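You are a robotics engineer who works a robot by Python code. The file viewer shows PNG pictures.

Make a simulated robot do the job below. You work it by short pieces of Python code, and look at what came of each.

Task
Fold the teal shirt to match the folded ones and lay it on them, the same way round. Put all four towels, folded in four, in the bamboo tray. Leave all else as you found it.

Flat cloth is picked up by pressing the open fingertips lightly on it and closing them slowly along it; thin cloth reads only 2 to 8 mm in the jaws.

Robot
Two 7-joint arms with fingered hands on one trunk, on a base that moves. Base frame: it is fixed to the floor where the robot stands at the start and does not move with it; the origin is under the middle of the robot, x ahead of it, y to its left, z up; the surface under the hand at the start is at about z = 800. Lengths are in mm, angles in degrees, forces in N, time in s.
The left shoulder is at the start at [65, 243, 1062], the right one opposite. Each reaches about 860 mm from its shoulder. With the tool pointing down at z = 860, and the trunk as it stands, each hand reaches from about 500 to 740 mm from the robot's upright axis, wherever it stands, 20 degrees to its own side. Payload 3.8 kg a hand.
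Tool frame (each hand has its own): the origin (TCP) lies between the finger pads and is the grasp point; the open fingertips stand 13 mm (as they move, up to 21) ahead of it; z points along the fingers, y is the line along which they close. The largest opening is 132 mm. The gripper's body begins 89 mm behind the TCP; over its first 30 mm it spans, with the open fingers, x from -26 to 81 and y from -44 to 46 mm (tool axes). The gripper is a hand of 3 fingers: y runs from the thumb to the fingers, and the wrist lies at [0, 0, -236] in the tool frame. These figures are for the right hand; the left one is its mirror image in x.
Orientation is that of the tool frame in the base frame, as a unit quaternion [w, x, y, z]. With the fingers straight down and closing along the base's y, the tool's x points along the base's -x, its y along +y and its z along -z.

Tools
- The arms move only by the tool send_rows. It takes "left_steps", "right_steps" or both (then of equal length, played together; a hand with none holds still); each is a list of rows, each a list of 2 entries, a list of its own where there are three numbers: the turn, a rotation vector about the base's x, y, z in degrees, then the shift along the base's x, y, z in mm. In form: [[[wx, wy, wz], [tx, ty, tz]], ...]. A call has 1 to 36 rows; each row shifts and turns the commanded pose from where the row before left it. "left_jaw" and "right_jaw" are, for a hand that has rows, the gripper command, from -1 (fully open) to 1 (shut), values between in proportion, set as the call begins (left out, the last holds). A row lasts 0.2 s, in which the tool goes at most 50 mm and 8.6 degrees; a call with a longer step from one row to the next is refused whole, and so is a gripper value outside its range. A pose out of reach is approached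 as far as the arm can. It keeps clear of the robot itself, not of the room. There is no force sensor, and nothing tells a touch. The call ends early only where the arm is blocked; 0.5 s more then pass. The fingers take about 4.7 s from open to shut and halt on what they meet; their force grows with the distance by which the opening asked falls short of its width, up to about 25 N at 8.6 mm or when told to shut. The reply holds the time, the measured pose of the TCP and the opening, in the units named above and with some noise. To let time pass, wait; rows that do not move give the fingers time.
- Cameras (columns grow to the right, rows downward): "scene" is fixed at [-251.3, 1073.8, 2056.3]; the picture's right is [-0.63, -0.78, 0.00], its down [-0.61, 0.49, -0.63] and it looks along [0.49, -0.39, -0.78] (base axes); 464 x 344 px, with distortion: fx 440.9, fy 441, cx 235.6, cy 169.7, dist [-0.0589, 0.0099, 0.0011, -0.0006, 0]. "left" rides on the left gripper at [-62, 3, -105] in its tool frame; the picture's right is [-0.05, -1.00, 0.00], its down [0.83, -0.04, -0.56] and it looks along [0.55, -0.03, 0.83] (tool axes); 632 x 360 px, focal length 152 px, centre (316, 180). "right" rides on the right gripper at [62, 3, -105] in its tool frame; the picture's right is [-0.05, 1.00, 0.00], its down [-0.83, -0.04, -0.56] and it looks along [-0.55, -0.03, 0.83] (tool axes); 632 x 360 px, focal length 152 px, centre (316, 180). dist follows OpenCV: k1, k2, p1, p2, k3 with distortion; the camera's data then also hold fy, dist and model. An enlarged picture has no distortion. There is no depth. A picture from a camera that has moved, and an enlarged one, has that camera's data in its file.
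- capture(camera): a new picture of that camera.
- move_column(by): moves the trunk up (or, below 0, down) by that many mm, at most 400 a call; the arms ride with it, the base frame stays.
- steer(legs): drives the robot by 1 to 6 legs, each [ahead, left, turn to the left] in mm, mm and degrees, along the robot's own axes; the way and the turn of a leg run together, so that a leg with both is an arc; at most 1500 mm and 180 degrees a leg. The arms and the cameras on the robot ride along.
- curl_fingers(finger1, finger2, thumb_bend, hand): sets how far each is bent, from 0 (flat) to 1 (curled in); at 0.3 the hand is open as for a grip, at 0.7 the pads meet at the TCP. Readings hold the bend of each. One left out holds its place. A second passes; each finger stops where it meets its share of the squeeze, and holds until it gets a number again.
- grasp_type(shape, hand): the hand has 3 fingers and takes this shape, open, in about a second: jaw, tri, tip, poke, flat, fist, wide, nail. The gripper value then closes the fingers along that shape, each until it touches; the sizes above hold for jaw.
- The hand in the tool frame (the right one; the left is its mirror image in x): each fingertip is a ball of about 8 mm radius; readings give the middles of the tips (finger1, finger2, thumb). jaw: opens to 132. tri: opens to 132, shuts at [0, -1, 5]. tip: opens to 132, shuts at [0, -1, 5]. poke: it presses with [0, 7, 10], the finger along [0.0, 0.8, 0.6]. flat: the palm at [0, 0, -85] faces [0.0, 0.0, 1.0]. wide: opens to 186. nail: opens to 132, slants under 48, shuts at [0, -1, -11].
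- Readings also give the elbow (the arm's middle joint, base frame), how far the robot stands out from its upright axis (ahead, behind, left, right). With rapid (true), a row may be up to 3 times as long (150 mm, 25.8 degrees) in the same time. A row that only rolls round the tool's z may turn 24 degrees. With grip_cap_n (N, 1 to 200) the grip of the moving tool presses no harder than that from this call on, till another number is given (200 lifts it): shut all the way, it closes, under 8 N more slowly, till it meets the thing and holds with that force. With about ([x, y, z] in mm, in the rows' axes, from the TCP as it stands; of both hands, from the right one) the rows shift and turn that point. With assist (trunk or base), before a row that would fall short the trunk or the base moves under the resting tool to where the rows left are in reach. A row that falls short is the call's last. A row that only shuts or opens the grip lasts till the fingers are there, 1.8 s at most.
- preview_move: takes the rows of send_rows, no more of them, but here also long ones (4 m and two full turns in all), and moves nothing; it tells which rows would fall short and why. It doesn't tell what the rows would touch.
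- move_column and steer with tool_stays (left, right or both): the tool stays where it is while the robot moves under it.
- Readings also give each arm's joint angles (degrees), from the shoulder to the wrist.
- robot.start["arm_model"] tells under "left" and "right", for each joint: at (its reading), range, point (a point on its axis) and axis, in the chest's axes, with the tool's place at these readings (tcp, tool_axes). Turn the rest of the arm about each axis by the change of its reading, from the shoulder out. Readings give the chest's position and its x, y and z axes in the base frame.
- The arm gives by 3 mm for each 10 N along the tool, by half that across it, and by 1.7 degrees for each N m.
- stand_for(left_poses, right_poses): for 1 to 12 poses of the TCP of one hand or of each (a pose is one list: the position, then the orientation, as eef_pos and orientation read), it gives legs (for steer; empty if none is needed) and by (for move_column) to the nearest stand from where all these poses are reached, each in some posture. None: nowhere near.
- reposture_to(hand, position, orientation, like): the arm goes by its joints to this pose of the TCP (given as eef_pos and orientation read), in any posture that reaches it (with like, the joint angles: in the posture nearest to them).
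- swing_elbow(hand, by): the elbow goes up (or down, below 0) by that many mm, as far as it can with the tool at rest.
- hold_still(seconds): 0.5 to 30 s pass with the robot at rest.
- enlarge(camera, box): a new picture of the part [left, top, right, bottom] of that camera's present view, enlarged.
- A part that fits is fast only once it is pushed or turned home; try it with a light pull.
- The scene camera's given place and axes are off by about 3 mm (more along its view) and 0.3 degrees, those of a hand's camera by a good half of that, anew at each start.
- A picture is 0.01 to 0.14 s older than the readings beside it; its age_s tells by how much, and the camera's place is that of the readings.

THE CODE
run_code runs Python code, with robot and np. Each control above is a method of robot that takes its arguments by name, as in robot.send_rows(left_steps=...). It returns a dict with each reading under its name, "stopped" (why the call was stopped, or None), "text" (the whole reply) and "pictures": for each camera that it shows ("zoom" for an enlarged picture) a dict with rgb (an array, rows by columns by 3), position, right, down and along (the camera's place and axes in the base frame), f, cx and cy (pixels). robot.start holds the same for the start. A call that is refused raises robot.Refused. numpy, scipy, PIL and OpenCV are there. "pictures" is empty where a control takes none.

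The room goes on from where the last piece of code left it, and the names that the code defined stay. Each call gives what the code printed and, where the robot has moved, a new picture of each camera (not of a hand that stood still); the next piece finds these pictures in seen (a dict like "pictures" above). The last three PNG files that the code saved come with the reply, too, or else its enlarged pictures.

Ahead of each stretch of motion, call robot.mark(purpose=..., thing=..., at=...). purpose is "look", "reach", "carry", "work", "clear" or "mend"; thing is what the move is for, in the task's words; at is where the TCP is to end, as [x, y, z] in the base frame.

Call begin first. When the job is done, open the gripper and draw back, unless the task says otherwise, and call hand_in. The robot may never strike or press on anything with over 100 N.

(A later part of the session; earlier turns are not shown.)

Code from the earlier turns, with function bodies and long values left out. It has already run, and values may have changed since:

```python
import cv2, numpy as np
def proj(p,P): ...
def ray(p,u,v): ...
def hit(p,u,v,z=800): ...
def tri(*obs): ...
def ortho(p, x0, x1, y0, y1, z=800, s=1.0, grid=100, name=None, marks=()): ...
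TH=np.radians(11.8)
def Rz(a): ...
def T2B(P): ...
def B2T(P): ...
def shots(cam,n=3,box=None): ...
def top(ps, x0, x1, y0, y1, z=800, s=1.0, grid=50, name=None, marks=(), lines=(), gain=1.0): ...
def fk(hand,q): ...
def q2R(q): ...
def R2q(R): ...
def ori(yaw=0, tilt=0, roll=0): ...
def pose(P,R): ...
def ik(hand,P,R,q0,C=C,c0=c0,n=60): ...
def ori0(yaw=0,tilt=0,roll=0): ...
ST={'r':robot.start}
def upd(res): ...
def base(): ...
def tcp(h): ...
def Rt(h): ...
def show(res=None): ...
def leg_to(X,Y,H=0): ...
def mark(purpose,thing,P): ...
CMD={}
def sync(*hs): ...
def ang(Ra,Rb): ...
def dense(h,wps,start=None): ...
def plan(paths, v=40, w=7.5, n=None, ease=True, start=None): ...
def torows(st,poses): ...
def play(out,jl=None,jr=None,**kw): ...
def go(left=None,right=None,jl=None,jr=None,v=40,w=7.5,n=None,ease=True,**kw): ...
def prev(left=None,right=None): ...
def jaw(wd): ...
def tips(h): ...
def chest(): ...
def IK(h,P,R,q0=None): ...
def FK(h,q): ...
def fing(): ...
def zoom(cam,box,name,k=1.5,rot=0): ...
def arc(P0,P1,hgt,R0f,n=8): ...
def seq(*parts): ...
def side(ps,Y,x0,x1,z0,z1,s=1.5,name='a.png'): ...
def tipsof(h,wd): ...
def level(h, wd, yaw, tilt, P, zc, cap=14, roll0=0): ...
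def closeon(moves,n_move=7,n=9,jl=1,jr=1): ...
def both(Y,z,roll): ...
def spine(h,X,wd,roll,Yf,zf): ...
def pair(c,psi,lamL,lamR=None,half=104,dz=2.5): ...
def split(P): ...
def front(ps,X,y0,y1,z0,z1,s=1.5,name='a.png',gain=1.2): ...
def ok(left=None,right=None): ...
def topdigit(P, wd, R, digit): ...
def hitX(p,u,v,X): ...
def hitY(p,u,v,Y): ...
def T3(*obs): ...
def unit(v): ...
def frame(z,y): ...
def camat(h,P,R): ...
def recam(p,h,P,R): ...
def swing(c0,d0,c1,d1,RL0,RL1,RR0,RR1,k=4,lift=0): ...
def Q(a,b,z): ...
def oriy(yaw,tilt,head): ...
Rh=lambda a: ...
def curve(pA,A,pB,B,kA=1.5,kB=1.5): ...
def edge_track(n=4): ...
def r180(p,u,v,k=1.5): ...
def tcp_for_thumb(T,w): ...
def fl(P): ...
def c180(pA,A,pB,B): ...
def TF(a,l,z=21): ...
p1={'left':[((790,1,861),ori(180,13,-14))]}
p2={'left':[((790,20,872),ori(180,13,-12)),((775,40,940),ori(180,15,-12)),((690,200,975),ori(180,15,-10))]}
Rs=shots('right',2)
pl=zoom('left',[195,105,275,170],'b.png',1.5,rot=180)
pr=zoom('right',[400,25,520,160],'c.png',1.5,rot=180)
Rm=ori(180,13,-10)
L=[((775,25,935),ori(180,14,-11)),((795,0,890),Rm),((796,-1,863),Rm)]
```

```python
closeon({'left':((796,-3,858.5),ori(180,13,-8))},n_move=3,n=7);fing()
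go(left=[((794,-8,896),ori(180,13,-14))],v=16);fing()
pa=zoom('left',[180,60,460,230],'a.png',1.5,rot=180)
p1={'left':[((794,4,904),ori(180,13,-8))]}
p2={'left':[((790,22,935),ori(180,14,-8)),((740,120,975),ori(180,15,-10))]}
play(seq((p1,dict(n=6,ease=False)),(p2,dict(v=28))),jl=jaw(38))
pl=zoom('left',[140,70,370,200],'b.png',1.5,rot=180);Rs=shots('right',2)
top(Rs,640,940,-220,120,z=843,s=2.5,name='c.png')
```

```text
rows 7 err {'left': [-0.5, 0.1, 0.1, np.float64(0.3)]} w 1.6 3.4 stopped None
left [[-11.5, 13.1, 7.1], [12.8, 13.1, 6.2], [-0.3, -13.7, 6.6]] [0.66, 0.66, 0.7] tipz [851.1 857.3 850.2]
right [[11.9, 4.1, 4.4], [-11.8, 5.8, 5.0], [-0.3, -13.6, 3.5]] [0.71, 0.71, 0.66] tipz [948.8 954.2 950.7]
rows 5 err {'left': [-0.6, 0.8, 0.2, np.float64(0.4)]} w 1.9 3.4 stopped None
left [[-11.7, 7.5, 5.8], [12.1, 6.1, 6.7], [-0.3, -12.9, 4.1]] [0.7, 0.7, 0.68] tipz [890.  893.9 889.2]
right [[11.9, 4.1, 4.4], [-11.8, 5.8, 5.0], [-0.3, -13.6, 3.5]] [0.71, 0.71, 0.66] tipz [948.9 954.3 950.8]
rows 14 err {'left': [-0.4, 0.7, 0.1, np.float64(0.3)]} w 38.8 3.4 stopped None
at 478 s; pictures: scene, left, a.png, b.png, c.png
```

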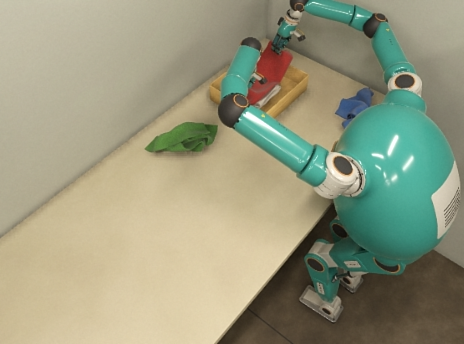

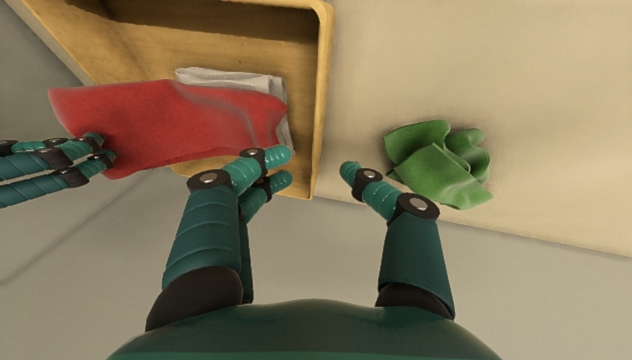

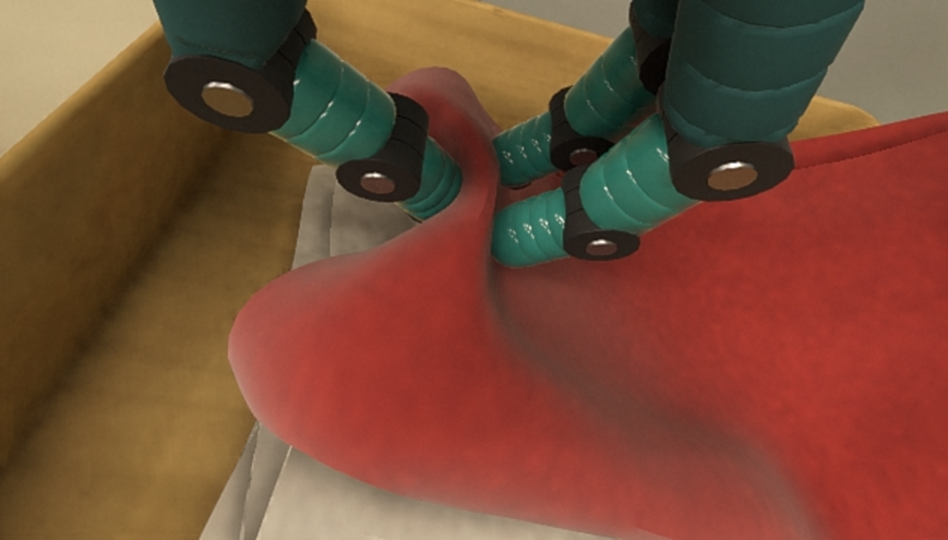

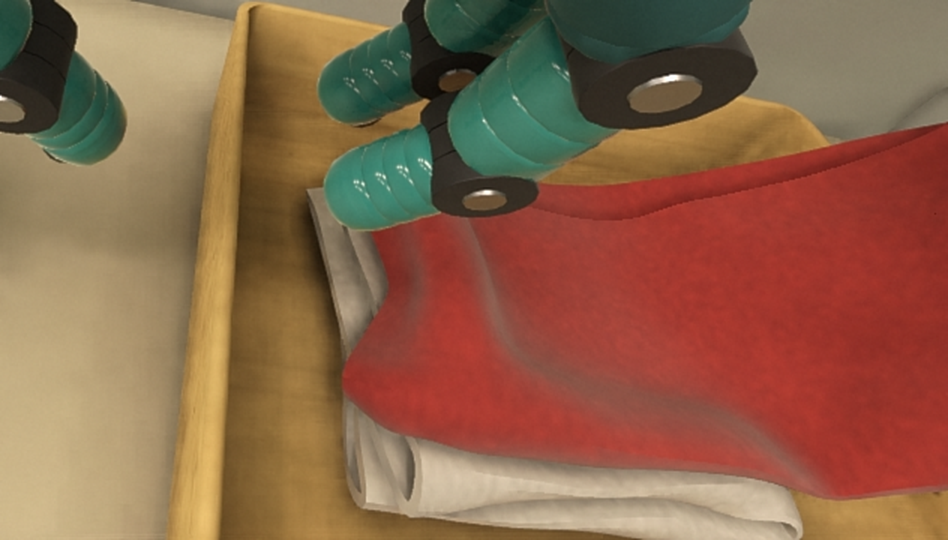

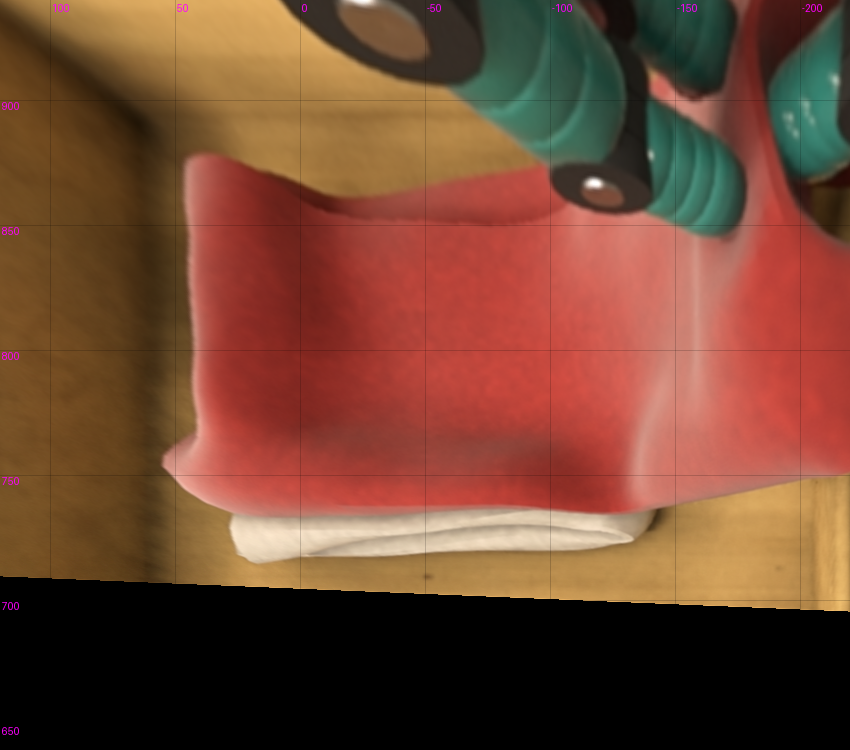

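```python
pl2=zoom('left',[235,85,305,160],'b.png',1.5,rot=180)
pz=zoom('scene',[232,72,282,112],'a.png',2)
print([B2T(hit(*r180(pl,u,v),z)).round(0) for u,v,z in[(345,385,845),(345,385,835),(385,290,838),(375,235,835),(310,190,825)]])
```

```text
[array([750.,  52., 845.]), array([754.,  49., 835.]), array([794.,  28., 838.]), array([823.,  28., 835.]), array([852.,  53., 825.])]
at 478 s; pictures: b.png, a.png
```

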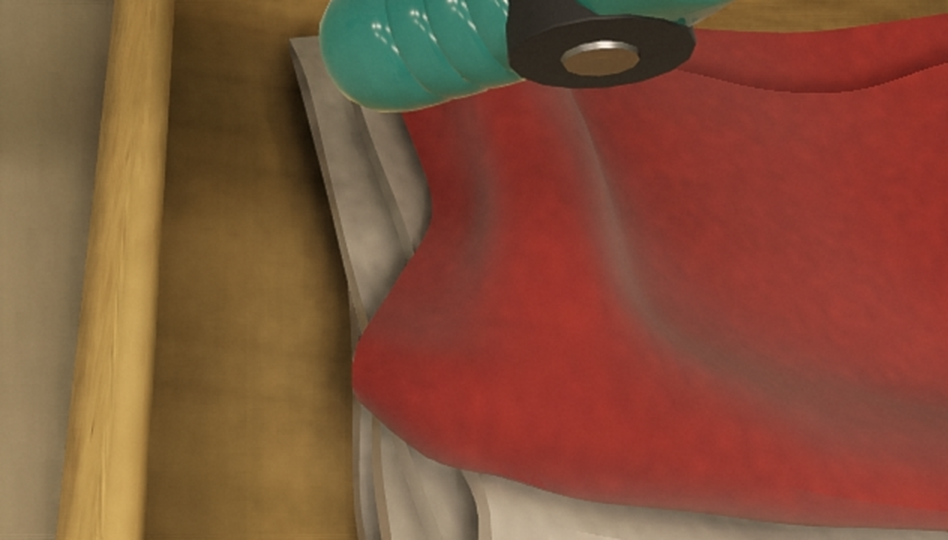

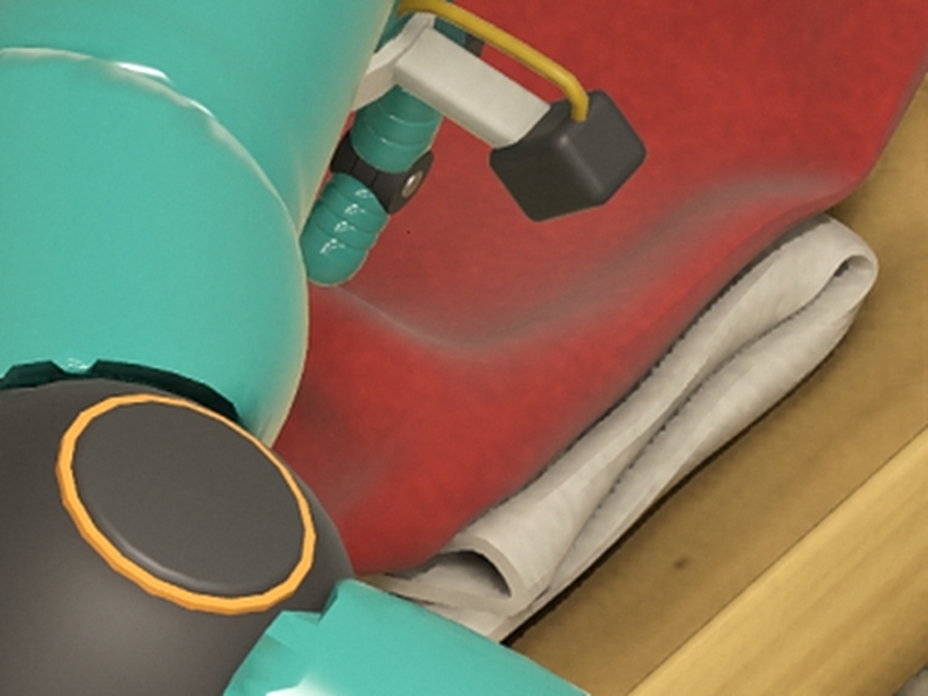

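```python
Rm=ori(180,13,-20);Mm=Rz(-TH)@Rm
th=lambda T:np.array(T,float)-Mm@np.array([0,-28,4.5])
L=[(th((795,22,905)),Rm),(th((797,14,874)),Rm),(th((797,-2,858)),Rm),(th((797,-16,851)),Rm),(th((795,-16,885)),Rm)]
PRc,RRc=CMD['right']
Rr=[(PRc,RRc),(PRc+[0,-3,0],RRc),(PRc+[0,-14,0],RRc),(PRc+[0,-24,0],RRc),(PRc+[0,-24,0],RRc)]
L3=[((770,30,950),ori(180,14,-14)),((700,200,975),ori(180,15,-10))]
if ok(L+L3,Rr+[Rr[-1]]*2):
    out=seq(({'left':L[:2],'right':Rr[:2]},dict(v=28)),({'left':L[2:4],'right':Rr[2:4]},dict(n=4,ease=False)),({'left':L[4:]+L3,'right':[Rr[-1]]*3},dict(v=30)))
    play(out)
pl=zoom('left',[100,70,330,200],'b.png',1.5,rot=180);Rs=shots('right',2)
top(Rs,640,940,-220,120,z=843,s=2.5,name='c.png')
pz=zoom('scene',[200,30,330,135],'a.png',2)
```

```text
rows 26 err {'left': [-0.5, 1.2, 0.2, np.float64(0.3)], 'right': [0.1, -0.6, -0.6, np.float64(0.4)]} w 38.8 3.4 stopped None
at 484 s; pictures: scene, right, left, b.png, c.png, a.png
```

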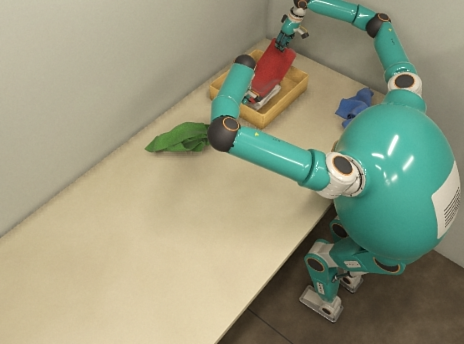

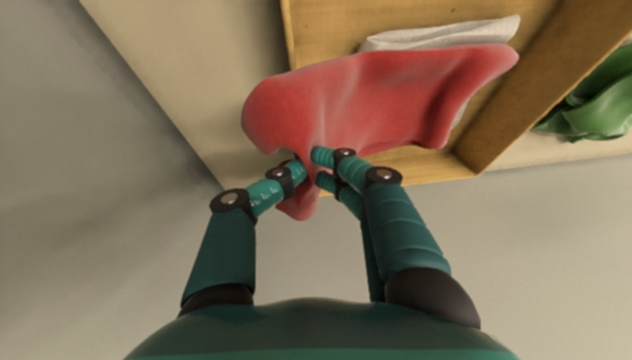

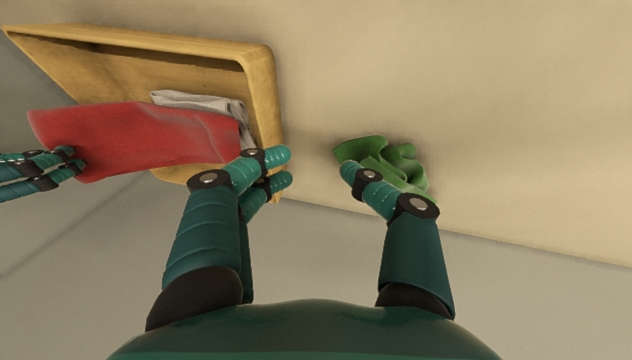

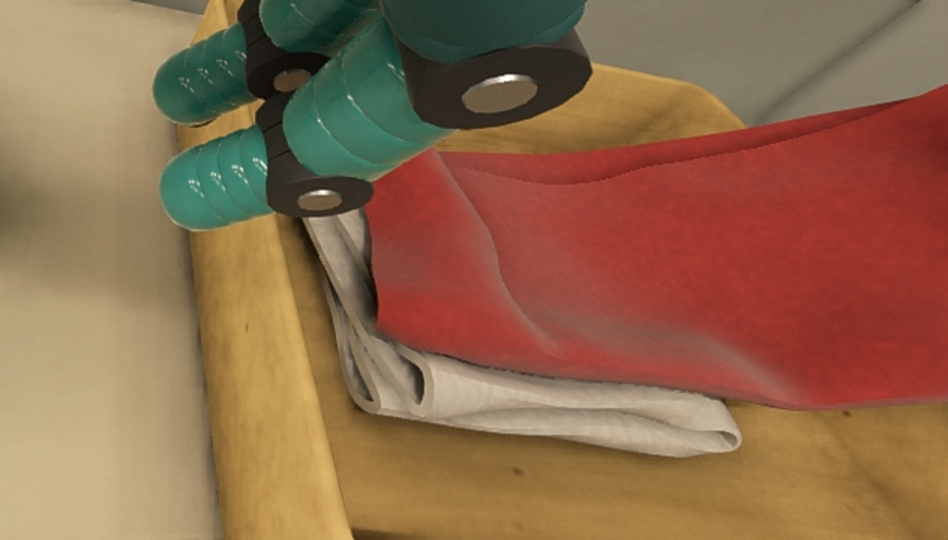

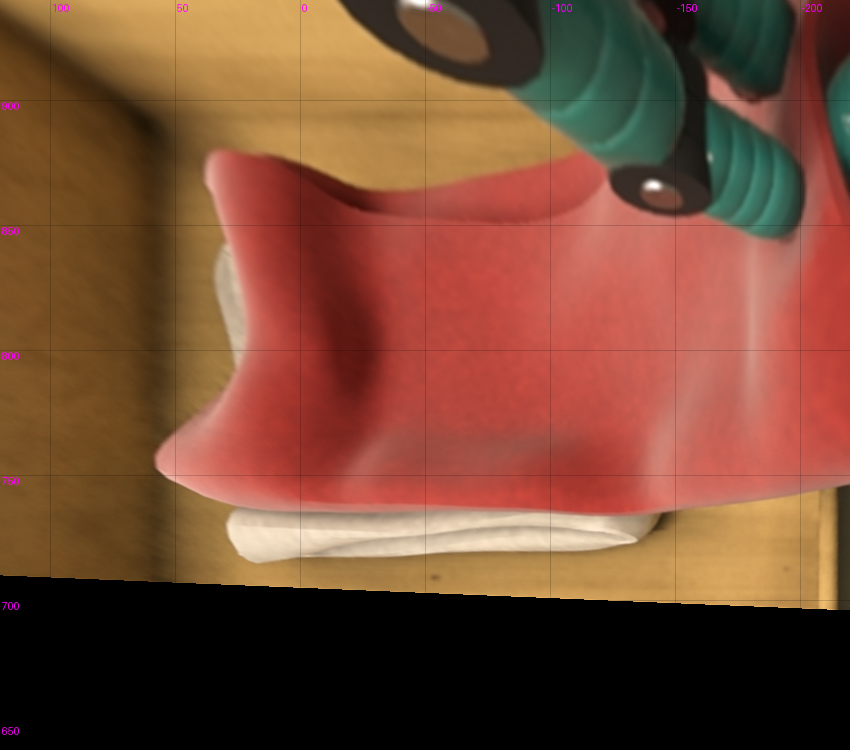

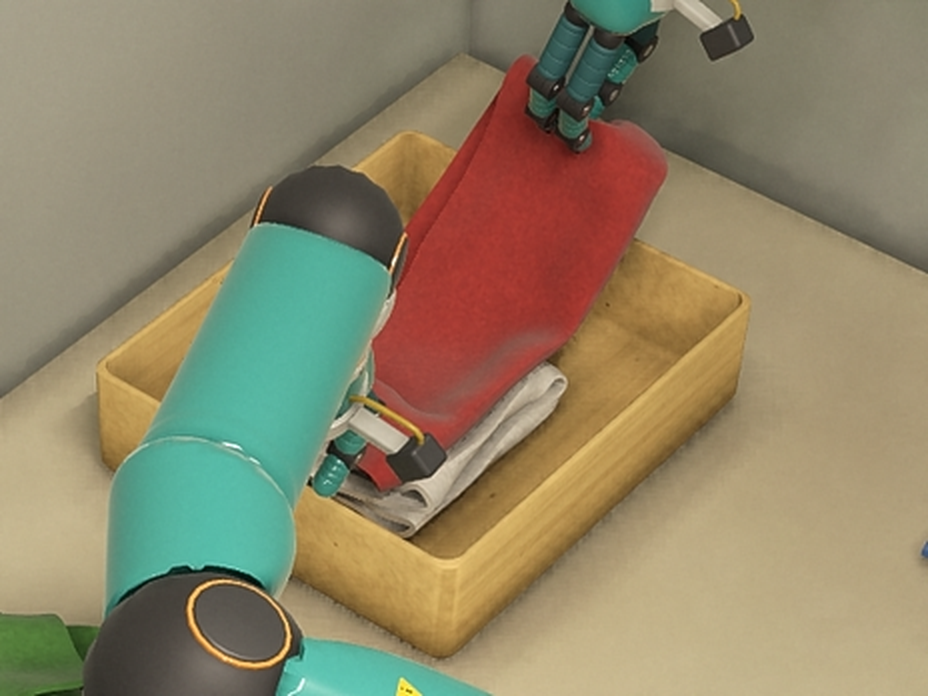

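```python
for t in(14,18,22,26):
    Rr=[((790,-125,1035),ori(0,15,0)),((790,-30,1110),ori(0,t,0)),((790,25,1152),ori(0,t,0))]
    print(t,ok(right=Rr))
print({k:v for k,v in ST['r'].items() if 'stand' in k or 'out' in k})
```

```text
14 True
18 True
22 True
26 True
{"left joints allow a turn about the tool's z of": [150.0, -210.0], "right joints allow a turn about the tool's z of": [230.0, -110.0], 'stands out': [660.0, 280.0, 460.0, 530.0]}
at 484 s; pictures: scene
```

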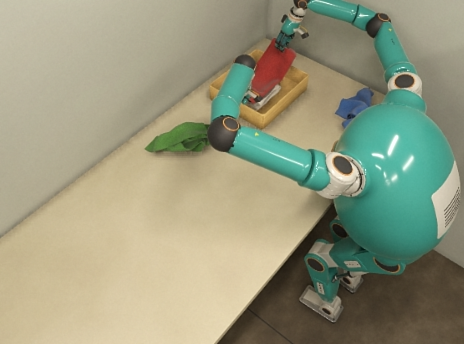

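```python
Rr=[((790,-130,1030),ori(0,14,2)),((790,-40,1100),ori(0,13,0)),((790,20,1158),ori(0,13,0))]
if ok(right=Rr):
    mark('mend','red towel, arched end',Rr[-1][0])
    go(right=Rr,v=26)
show();fing()
pl=zoom('left',[60,70,330,260],'b.png',1.5,rot=180)
pr=zoom('right',[180,10,480,230],'c.png',1.5,rot=180)
pz=zoom('scene',[200,10,330,135],'a.png',2)
```

```text
rows 14 err {'right': [-0.1, -0.5, -0.4, np.float64(0.2)]} w 38.8 3.4 stopped None
t 487.6 base [153.2 117.8   0. ] stopped None chest [ 193.  116. 1079.] pitch 26.3
left [699.5 200.8 975.1] z [ 0.26 -0.17 -0.95] y [-0.   -0.98  0.18] w 38.8 q [133.0, 63.6, -89.7, 104.3, 101.0, -70.4, -19.8] elb [ 497.  504. 1213.]
right [ 789.9   19.5 1157.6] z [ 0.23  0.   -0.97] y [-0.  1.  0.] w 3.4 q [137.4, 38.5, -61.7, 46.5, 85.6, -110.6, -50.8] elb [ 531. -134. 1234.]
left [[-11.7, 28.2, 5.1], [12.3, 27.0, 5.4], [-0.3, -27.6, 3.9]] [0.58, 0.58, 0.58] tipz [972.2 977.8 966.5]
right [[11.9, 4.1, 4.4], [-11.8, 5.8, 5.0], [0.0, -14.4, 4.3]] [0.71, 0.71, 0.66] tipz [1150.6 1155.4 1153.4]
at 489 s; pictures: scene, right, b.png, c.png, a.png
```

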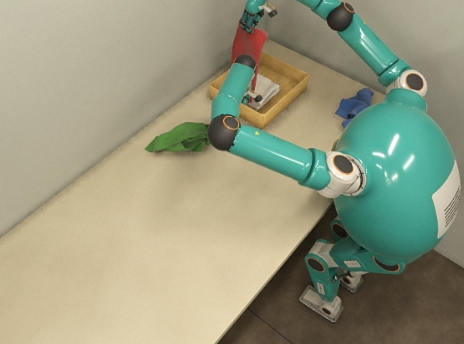

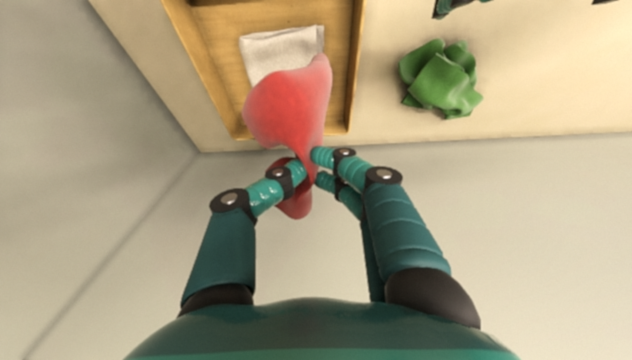

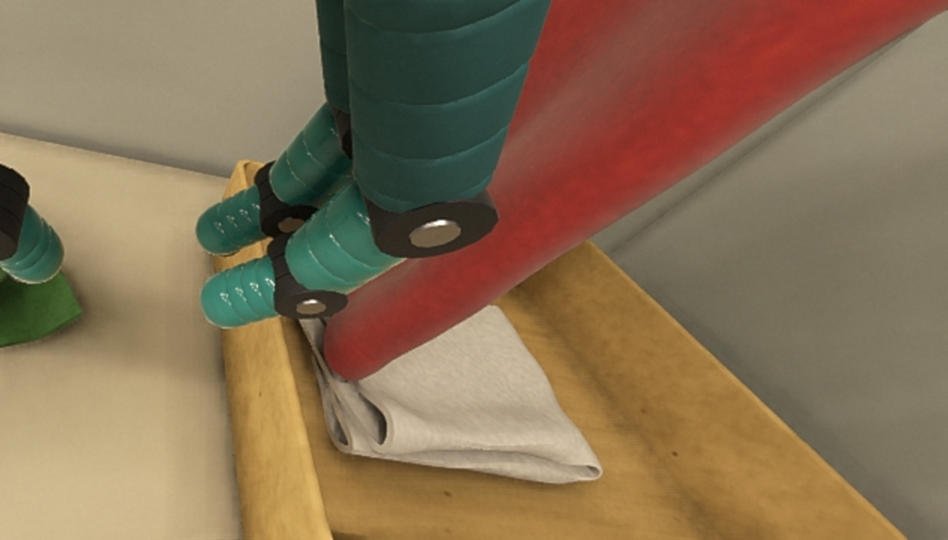

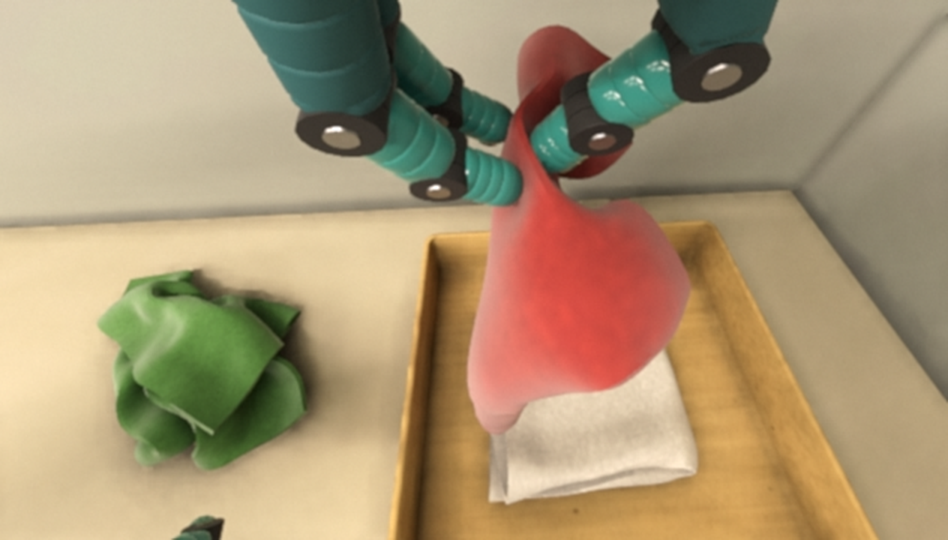

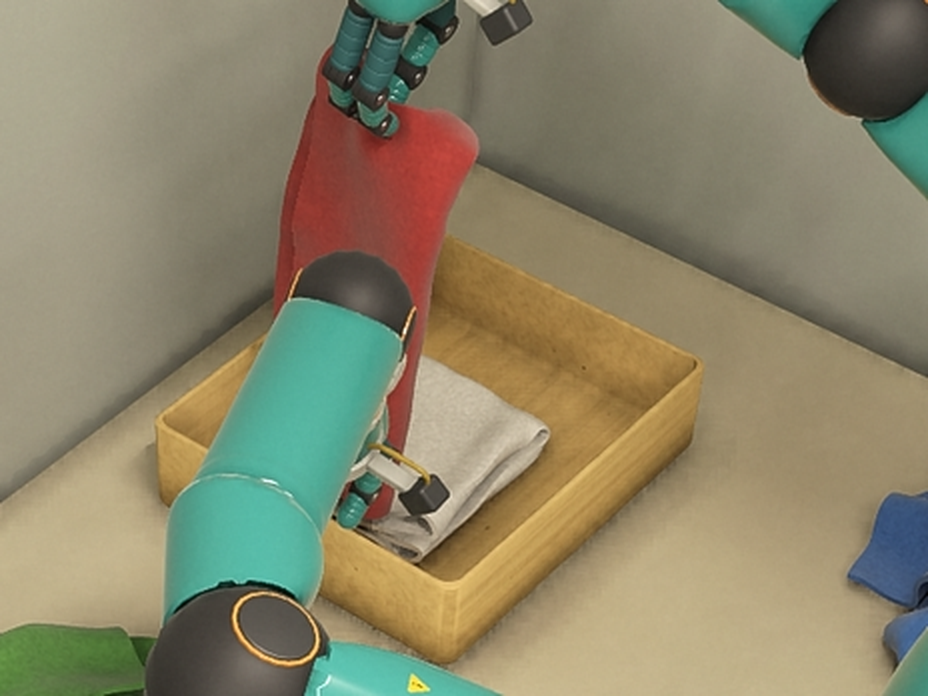

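```python
L=[((570,430,960),ori(180,20,-25))]
if ok(L):
    mark('clear','red towel',L[-1][0])
    go(L,v=35)
show()
pz=zoom('scene',[215,45,295,115],'a.png',2)
pl=robot.capture(camera='left')['pictures']['left'];uv=proj(pl,T2B(np.array([790,30,880.])));print(uv)
pl=zoom('left',[uv[0]-60,uv[1]-40,uv[0]+60,uv[1]+40],'b.png',1.5,rot=180)
```

```text
rows 10 err {'left': [-1.0, 0.4, 0.4, np.float64(0.3)]} w 38.8 3.4 stopped None
t 492.2 base [153.2 117.8   0. ] stopped None chest [ 194.  116. 1075.] pitch 26.7
left [569.  430.4 960.4] z [ 0.34 -0.4  -0.85] y [-0.   -0.91  0.42] w 38.8 q [126.4, 123.1, -93.5, 130.6, 115.4, -58.6, -55.5] elb [ 224.  664. 1160.]
right [ 789.8   20.4 1158.1] z [ 0.23  0.   -0.97] y [-0.  1.  0.] w 3.4 q [139.5, 38.7, -65.1, 45.6, 88.4, -109.7, -51.1] elb [ 528. -133. 1237.]
[198.74153336 150.75926419]
at 494 s; pictures: scene, left, a.png, b.png
```

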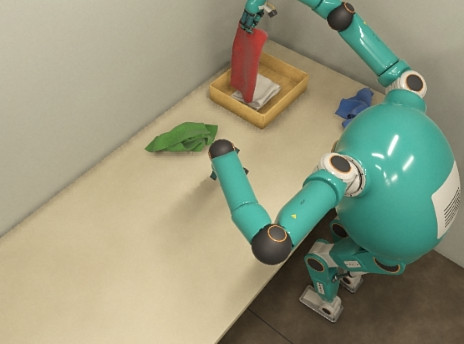

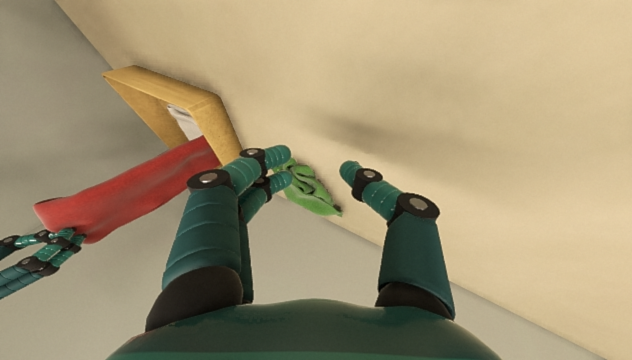

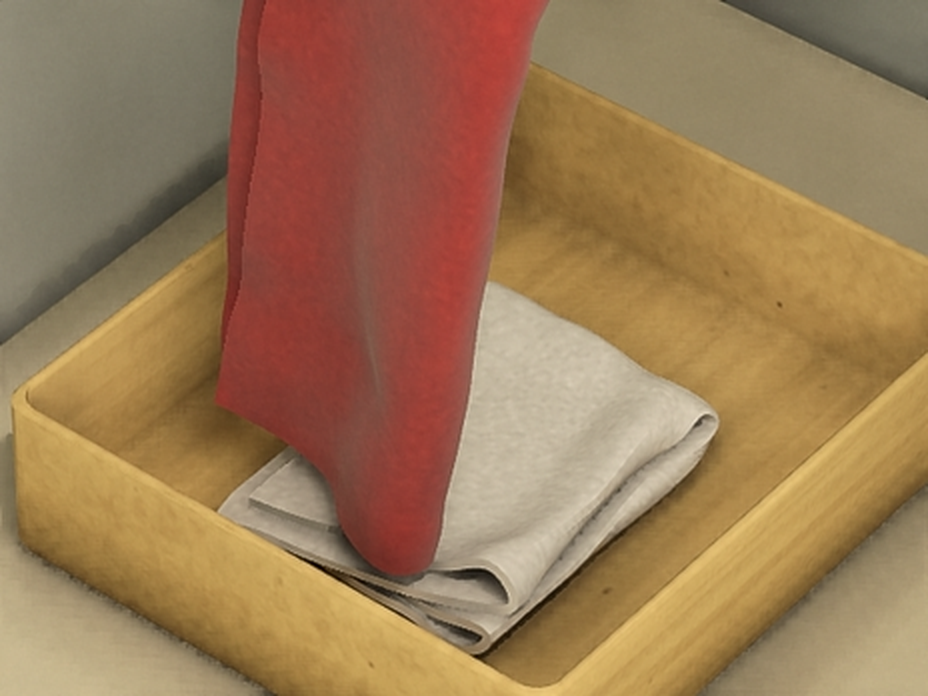

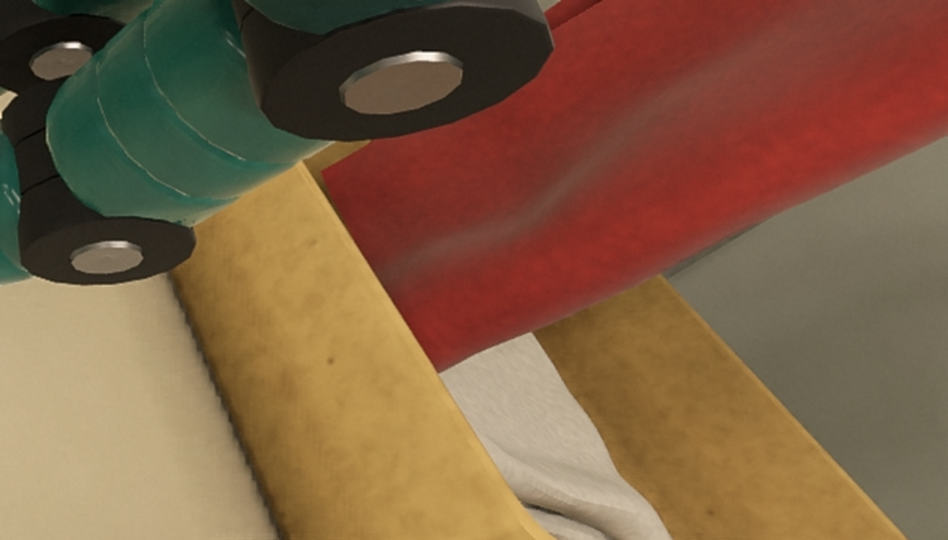

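```python
print('far corner',T3((pz,218/2,403/2),r180(pl,322,175)))
print('tube end',T3((pz,400/2,572/2),r180(pr,497,432)))
for Y in(20,35,50):print(Y,hitY(pz,218/2,403/2,Y).round(0),hitY(pz,320/2,472/2,Y).round(0),hitY(pz,400/2,572/2,Y).round(0))
print('white top corner',[B2T(hit(pz,250/2,503/2,z)).round(0) for z in(825,835)],[B2T(hit(pz,512/2,610/2,z)).round(0) for z in(825,835)])
```

```text
far corner (array([896.1,   7.4, 840.2]), array([1.4, 1.4]))
tube end (array([763.5,  39.1, 840.8]), array([8.8, 8.8]))
20 [887.  20. 853.] [832.  20. 846.] [789.  20. 815.]
35 [875.  35. 870.] [820.  35. 862.] [777.  35. 832.]
50 [862.  50. 886.] [808.  50. 879.] [766.  50. 849.]
white top corner [array([857.,  35., 825.]), array([850.,  44., 835.])] [array([732.,  18., 825.]), array([726.,  26., 835.])]
at 494 s; pictures: none, as the robot has not moved
```

```python
Rr=[((760,32,1164),ori(10,13,0)),((763,-30,1146),ori(8,12,4)),((774,-100,1090),ori(4,11,7)),((786,-160,1003),ori(0,11,7)),((790,-174,958),ori(0,12,5))]
if ok(right=Rr):
    mark('carry','red towel',Rr[-1][0])
    out=seq(({'right':Rr[:1]},dict(v=14)),({'right':Rr[1:]},dict(v=22)))
    play(out)
show();fing()
pz=zoom('scene',[215,45,315,125],'a.png',2)
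Rs=shots('right',2)
top(Rs,640,940,-220,120,z=843,s=2.5,name='c.png')
```

```text
rows 22 err {'right': [-0.2, 0.4, -0.4, np.float64(0.2)]} w 38.8 3.1 stopped None
t 499.3 base [153.2 117.8   0. ] stopped None chest [ 194.  116. 1075.] pitch 26.7
left [569.3 430.4 960.3] z [ 0.34 -0.4  -0.85] y [-0.   -0.91  0.42] w 38.8 q [126.5, 123.0, -93.3, 130.6, 115.4, -58.8, -55.4] elb [ 224.  664. 1160.]
right [ 789.8 -173.6  957.6] z [ 0.21  0.09 -0.97] y [-0.    1.    0.09] w 3.1 q [112.0, 72.6, -69.0, 79.1, 95.5, -86.2, -56.4] elb [ 480. -331. 1137.]
left [[-11.7, 28.2, 5.1], [12.3, 27.0, 5.4], [-0.3, -27.6, 3.9]] [0.58, 0.58, 0.58] tipz [964.3 970.9 945.2]
right [[11.9, 4.1, 4.4], [-11.8, 5.8, 5.0], [0.2, -13.7, 3.6]] [0.71, 0.71, 0.66] tipz [951.2 955.7 952.8]
at 500 s; pictures: scene, right, a.png, c.png
```

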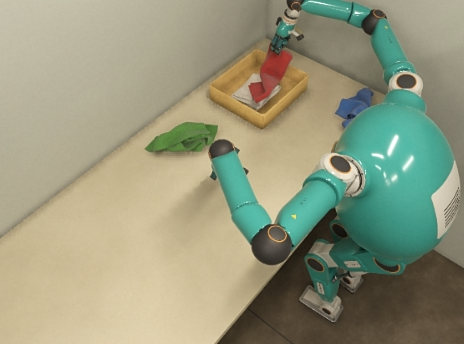

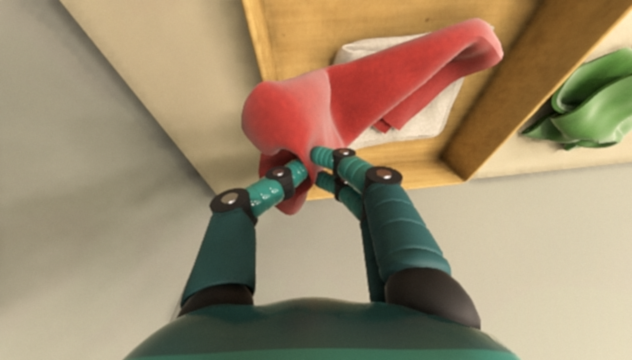

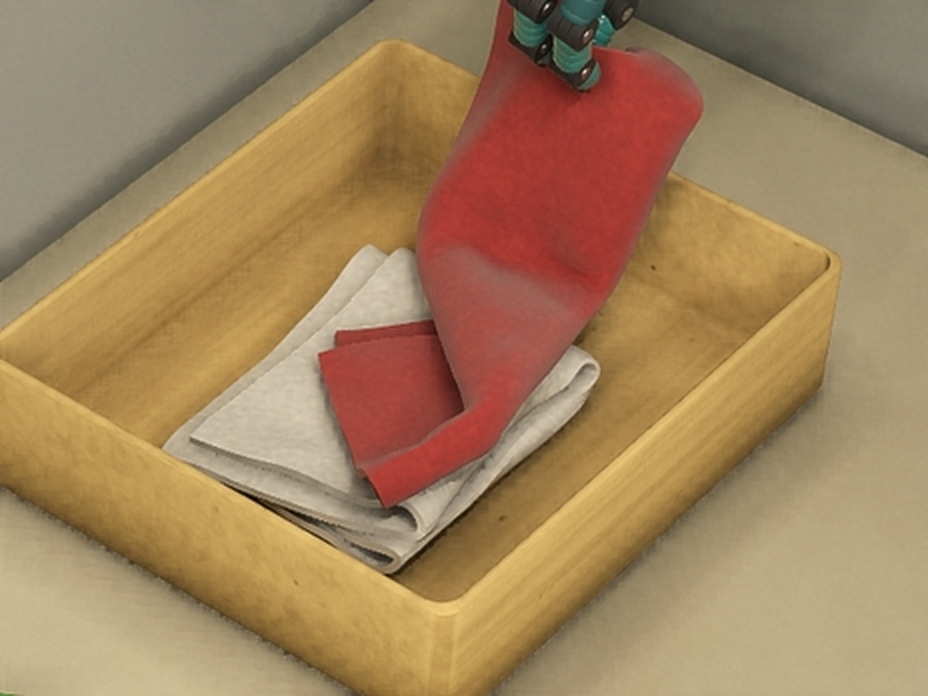

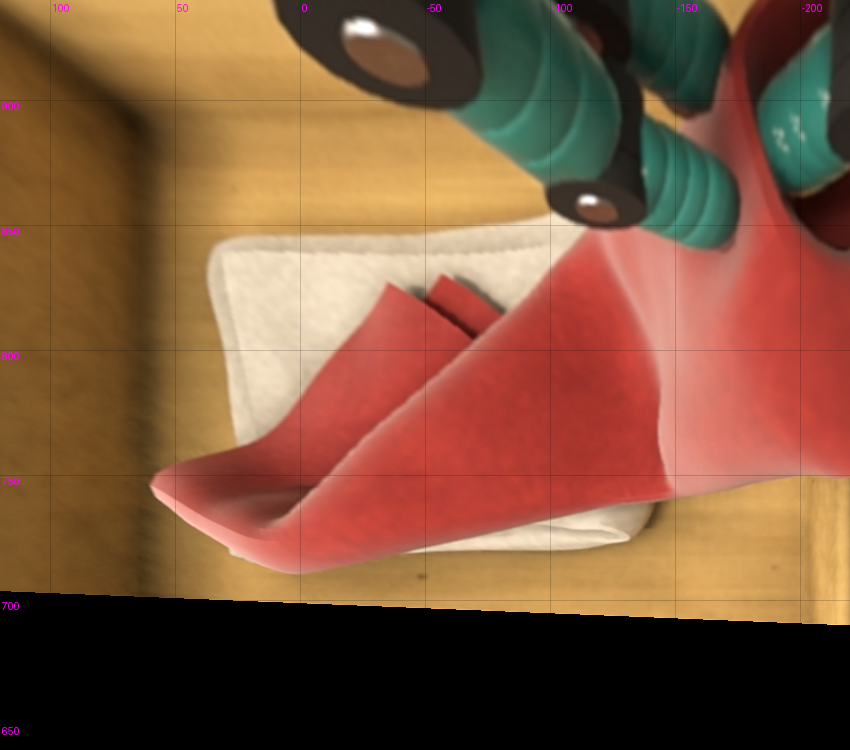

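```python
Rr=[((782,-90,1060),ori(0,13,4)),((768,-5,1160),ori(0,14,12)),((755,65,1222),ori(0,15,22)),((752,135,1226),ori(0,15,26))]
R2=[((752,105,1170),ori(0,13,22)),((760,50,1130),ori(0,10,20)),((775,-25,1050),ori(0,8,18))]
if ok(right=Rr+R2):
    mark('mend','red towel',R2[0][0])
    go(right=Rr,v=28)
show();fing()
pz=zoom('scene',[190,20,310,125],'a.png',2)
pl=zoom('left',[60,70,300,240],'b.png',1.5,rot=180)
```

```text
rows 18 err {'right': [-0.7, 0.3, -0.1, np.float64(0.1)]} w 38.8 3.1 stopped None
t 503.6 base [153.2 117.8   0. ] stopped None chest [ 194.  116. 1076.] pitch 26.6
left [569.3 430.3 960.3] z [ 0.34 -0.4  -0.85] y [-0.   -0.91  0.42] w 38.8 q [126.4, 122.9, -93.5, 130.6, 115.3, -58.6, -55.4] elb [ 224.  664. 1161.]
right [ 751.3  135.3 1225.9] z [ 0.26  0.42 -0.87] y [-0.    0.9   0.44] w 3.1 q [142.5, 39.5, -60.2, 51.5, 104.1, -95.5, -33.9] elb [ 518. -135. 1256.]
left [[-11.7, 28.2, 5.1], [12.3, 27.0, 5.4], [-0.3, -27.6, 3.9]] [0.58, 0.58, 0.58] tipz [964.3 970.9 945.2]
right [[11.9, 4.1, 4.4], [-12.4, 5.3, 5.7], [-0.5, -12.4, 2.4]] [0.71, 0.7, 0.66] tipz [1221.1 1226.1 1218.5]
at 505 s; pictures: scene, right, a.png, b.png
```

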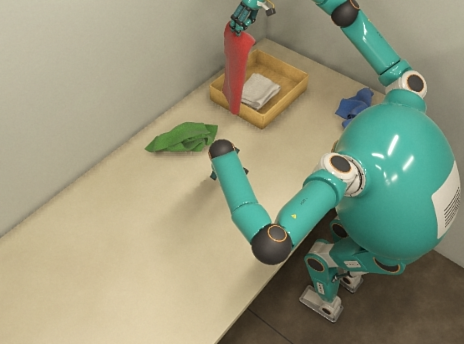

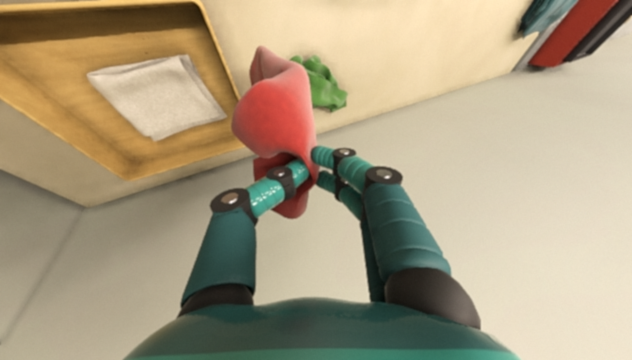

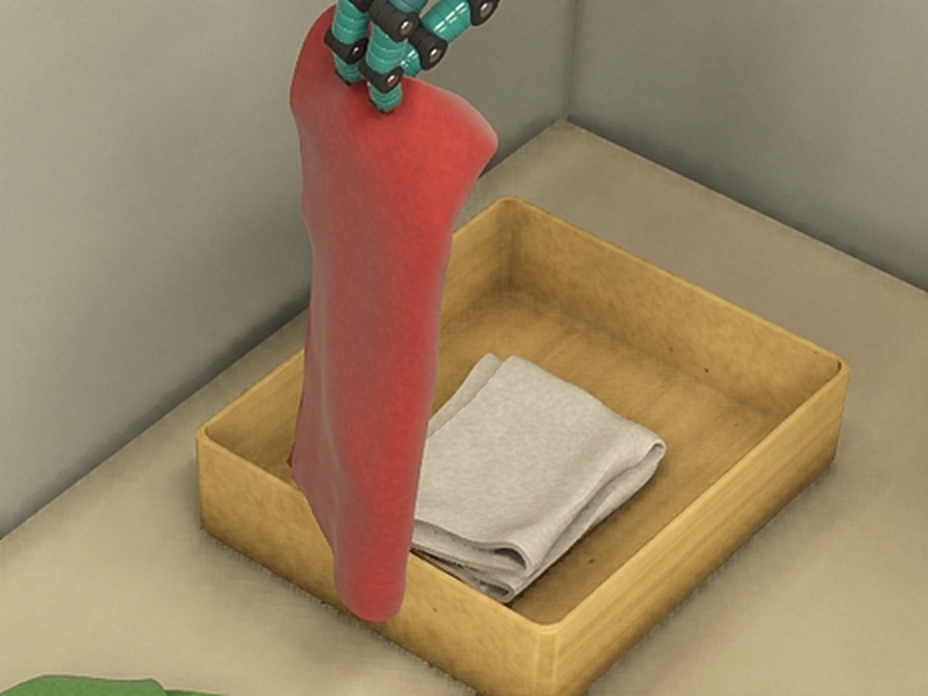

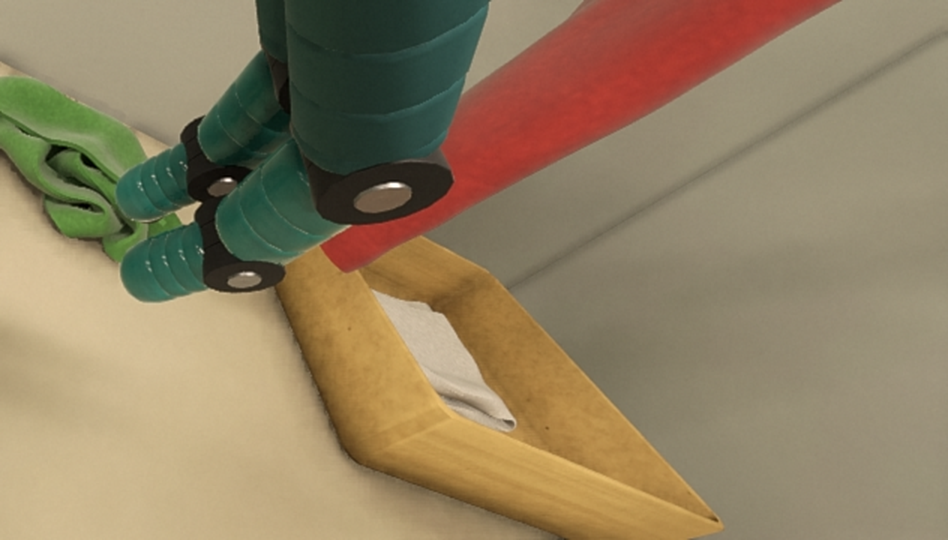

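```python
print('tube',T3((pz,375/2,618/2),r180(pl,335,262)))
for z in(895,910,925,940):print(z,B2T(hit(pz,290/2,463/2,z)).round(0),B2T(hit(pz,335/2,550/2,z)).round(0),np.linalg.norm(B2T(hit(pz,290/2,463/2,z))-tcp('right')).round(0))
pr=zoom('right',[200,20,360,130],'c.png',1.5,rot=180)
Z=Rz(np.radians(22))
for P in[(755,165,1215),(750,160,1215)]:
    print(ok(right=[(P,Z@ori(0,20,18))]),ok(right=[(P,ori(22,15,26))]))
```

```text
tube (array([737.2, 164.7, 893.3]), array([1.7, 1.7]))
895 [860.  93. 895.] [789. 135. 895.] 351.0
910 [848. 106. 910.] [779. 148. 910.] 332.0
925 [837. 119. 925.] [768. 160. 925.] 313.0
940 [825. 132. 940.] [758. 173. 940.] 295.0
True True
True True
at 508 s; pictures: scene, c.png
```

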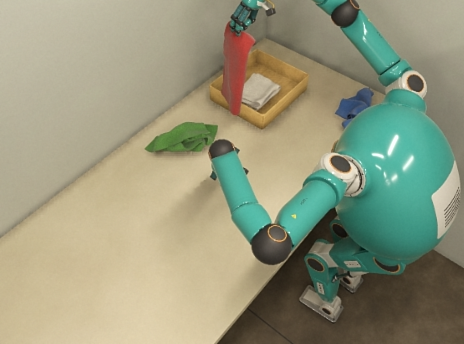

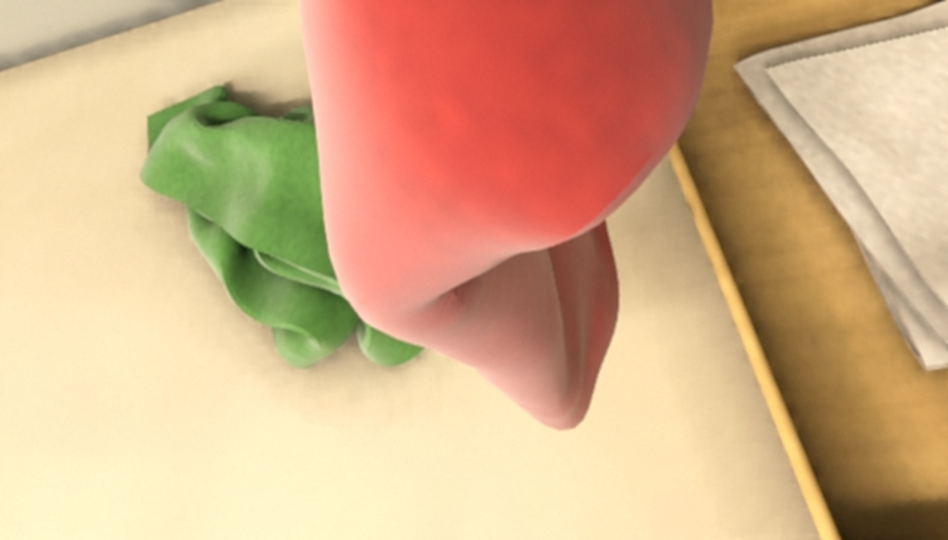

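```python
Rr=[((752,165,1218),ori(20,15,26)),((756,125,1168),ori(16,13,22)),((768,45,1125),ori(8,9,20)),((782,-35,1050),ori(2,6,16))]
if ok(right=Rr):
    out=seq(({'right':Rr[:1]},dict(v=14,w=5)),({'right':Rr[1:]},dict(v=20)))
    play(out)
show();fing()
pz=zoom('scene',[200,30,310,125],'a.png',2)
Rs=shots('right',2)
top(Rs,640,940,-170,170,z=882,s=2.5,name='c.png')
```

```text
rows 22 err {'right': [0.3, -0.0, -0.1, np.float64(0.2)]} w 38.8 2.8 stopped None
t 512.5 base [153.2 117.8   0. ] stopped None chest [ 194.  116. 1075.] pitch 26.7
left [569.3 430.4 960.3] z [ 0.34 -0.4  -0.85] y [-0.   -0.91  0.42] w 38.8 q [126.5, 123.0, -93.3, 130.6, 115.4, -58.8, -55.4] elb [ 225.  664. 1160.]
right [ 782.3  -35.  1049.9] z [ 0.11  0.27 -0.96] y [-0.03  0.96  0.27] w 2.8 q [122.1, 57.6, -63.3, 67.0, 104.1, -95.9, -49.7] elb [ 524. -253. 1166.]
left [[-11.7, 28.2, 5.1], [12.3, 27.0, 5.4], [-0.3, -27.6, 3.9]] [0.58, 0.58, 0.58] tipz [964.3 970.9 945.2]
right [[11.9, 4.1, 4.4], [-12.7, 5.3, 4.9], [-0.5, -12.4, 2.4]] [0.71, 0.71, 0.66] tipz [1045.5 1048.1 1044.3]
at 513 s; pictures: scene, right, a.png, c.png
```

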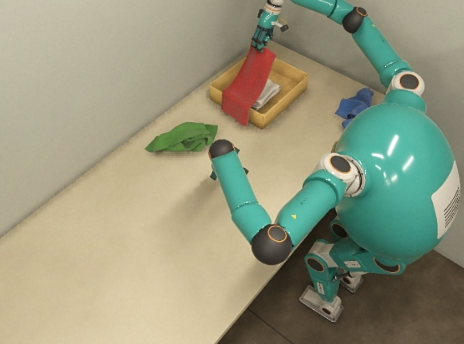

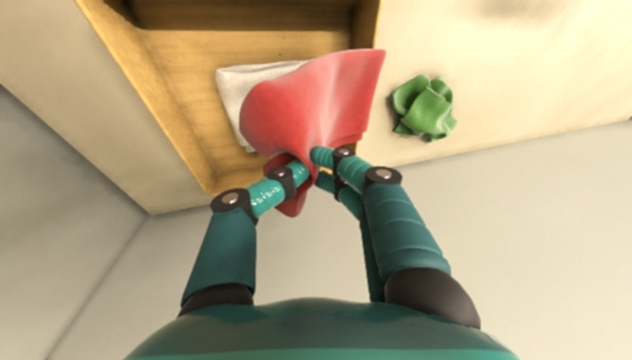

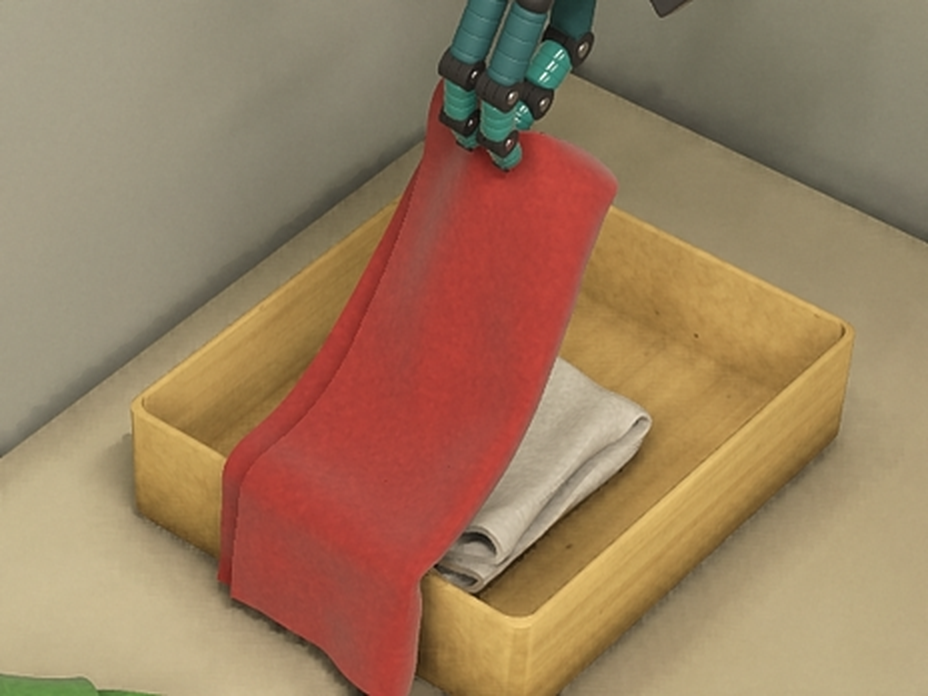

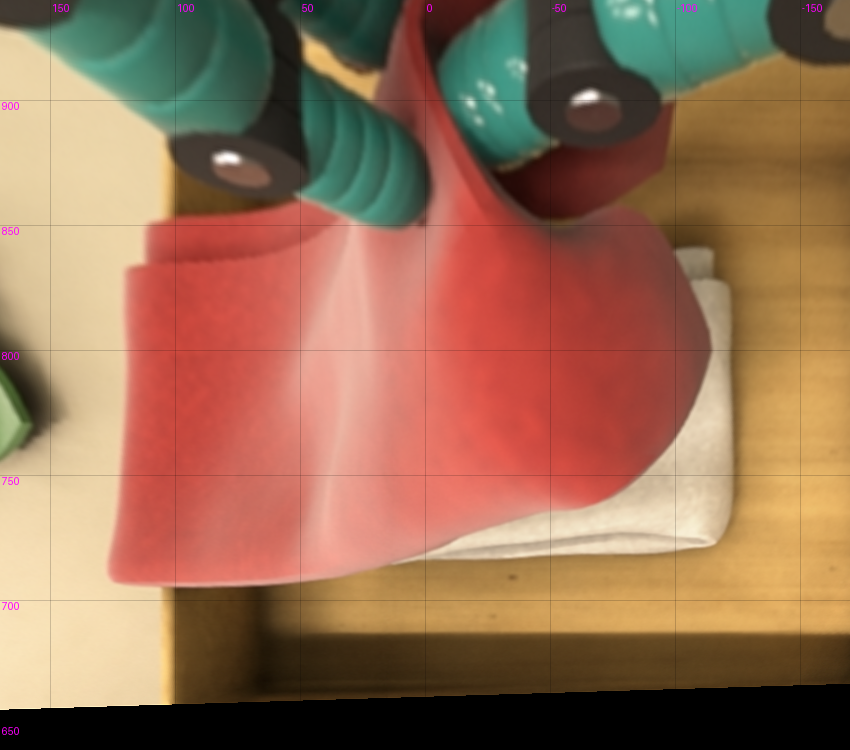

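```python
Rr=[((793,-95,1005),ori(0,6,14)),((799,-145,985),ori(0,7,10))]
if ok(right=Rr):
    mark('carry','red towel',(790,-174,958))
    go(right=Rr,v=14)
show();fing()
pz=zoom('scene',[200,30,310,125],'a.png',2)
Rs=shots('right',2)
top(Rs,640,940,-200,140,z=845,s=2.5,name='c.png')
```

```text
rows 12 err {'right': [-0.8, -0.3, -0.7, np.float64(0.3)]} w 38.8 3.1 stopped None
t 515.7 base [153.2 117.8   0. ] stopped None chest [ 194.  116. 1076.] pitch 26.6
left [569.3 430.4 960.2] z [ 0.34 -0.4  -0.85] y [-0.   -0.91  0.42] w 38.8 q [126.3, 122.9, -93.7, 130.6, 115.2, -58.4, -55.5] elb [ 225.  664. 1162.]
right [ 798.2 -145.3  984.3] z [ 0.13  0.17 -0.98] y [-0.    0.98  0.18] w 3.1 q [114.1, 66.0, -65.8, 68.0, 99.6, -92.6, -59.5] elb [ 502. -301. 1141.]
left [[-11.7, 28.2, 5.1], [12.3, 27.0, 5.4], [-0.3, -27.6, 3.9]] [0.58, 0.58, 0.58] tipz [964.2 970.8 945.1]
right [[11.9, 4.1, 4.4], [-12.7, 5.3, 4.9], [-0.5, -12.4, 2.4]] [0.72, 0.71, 0.66] tipz [979.2 982.  979.8]
at 516 s; pictures: scene, right, a.png, c.png
```

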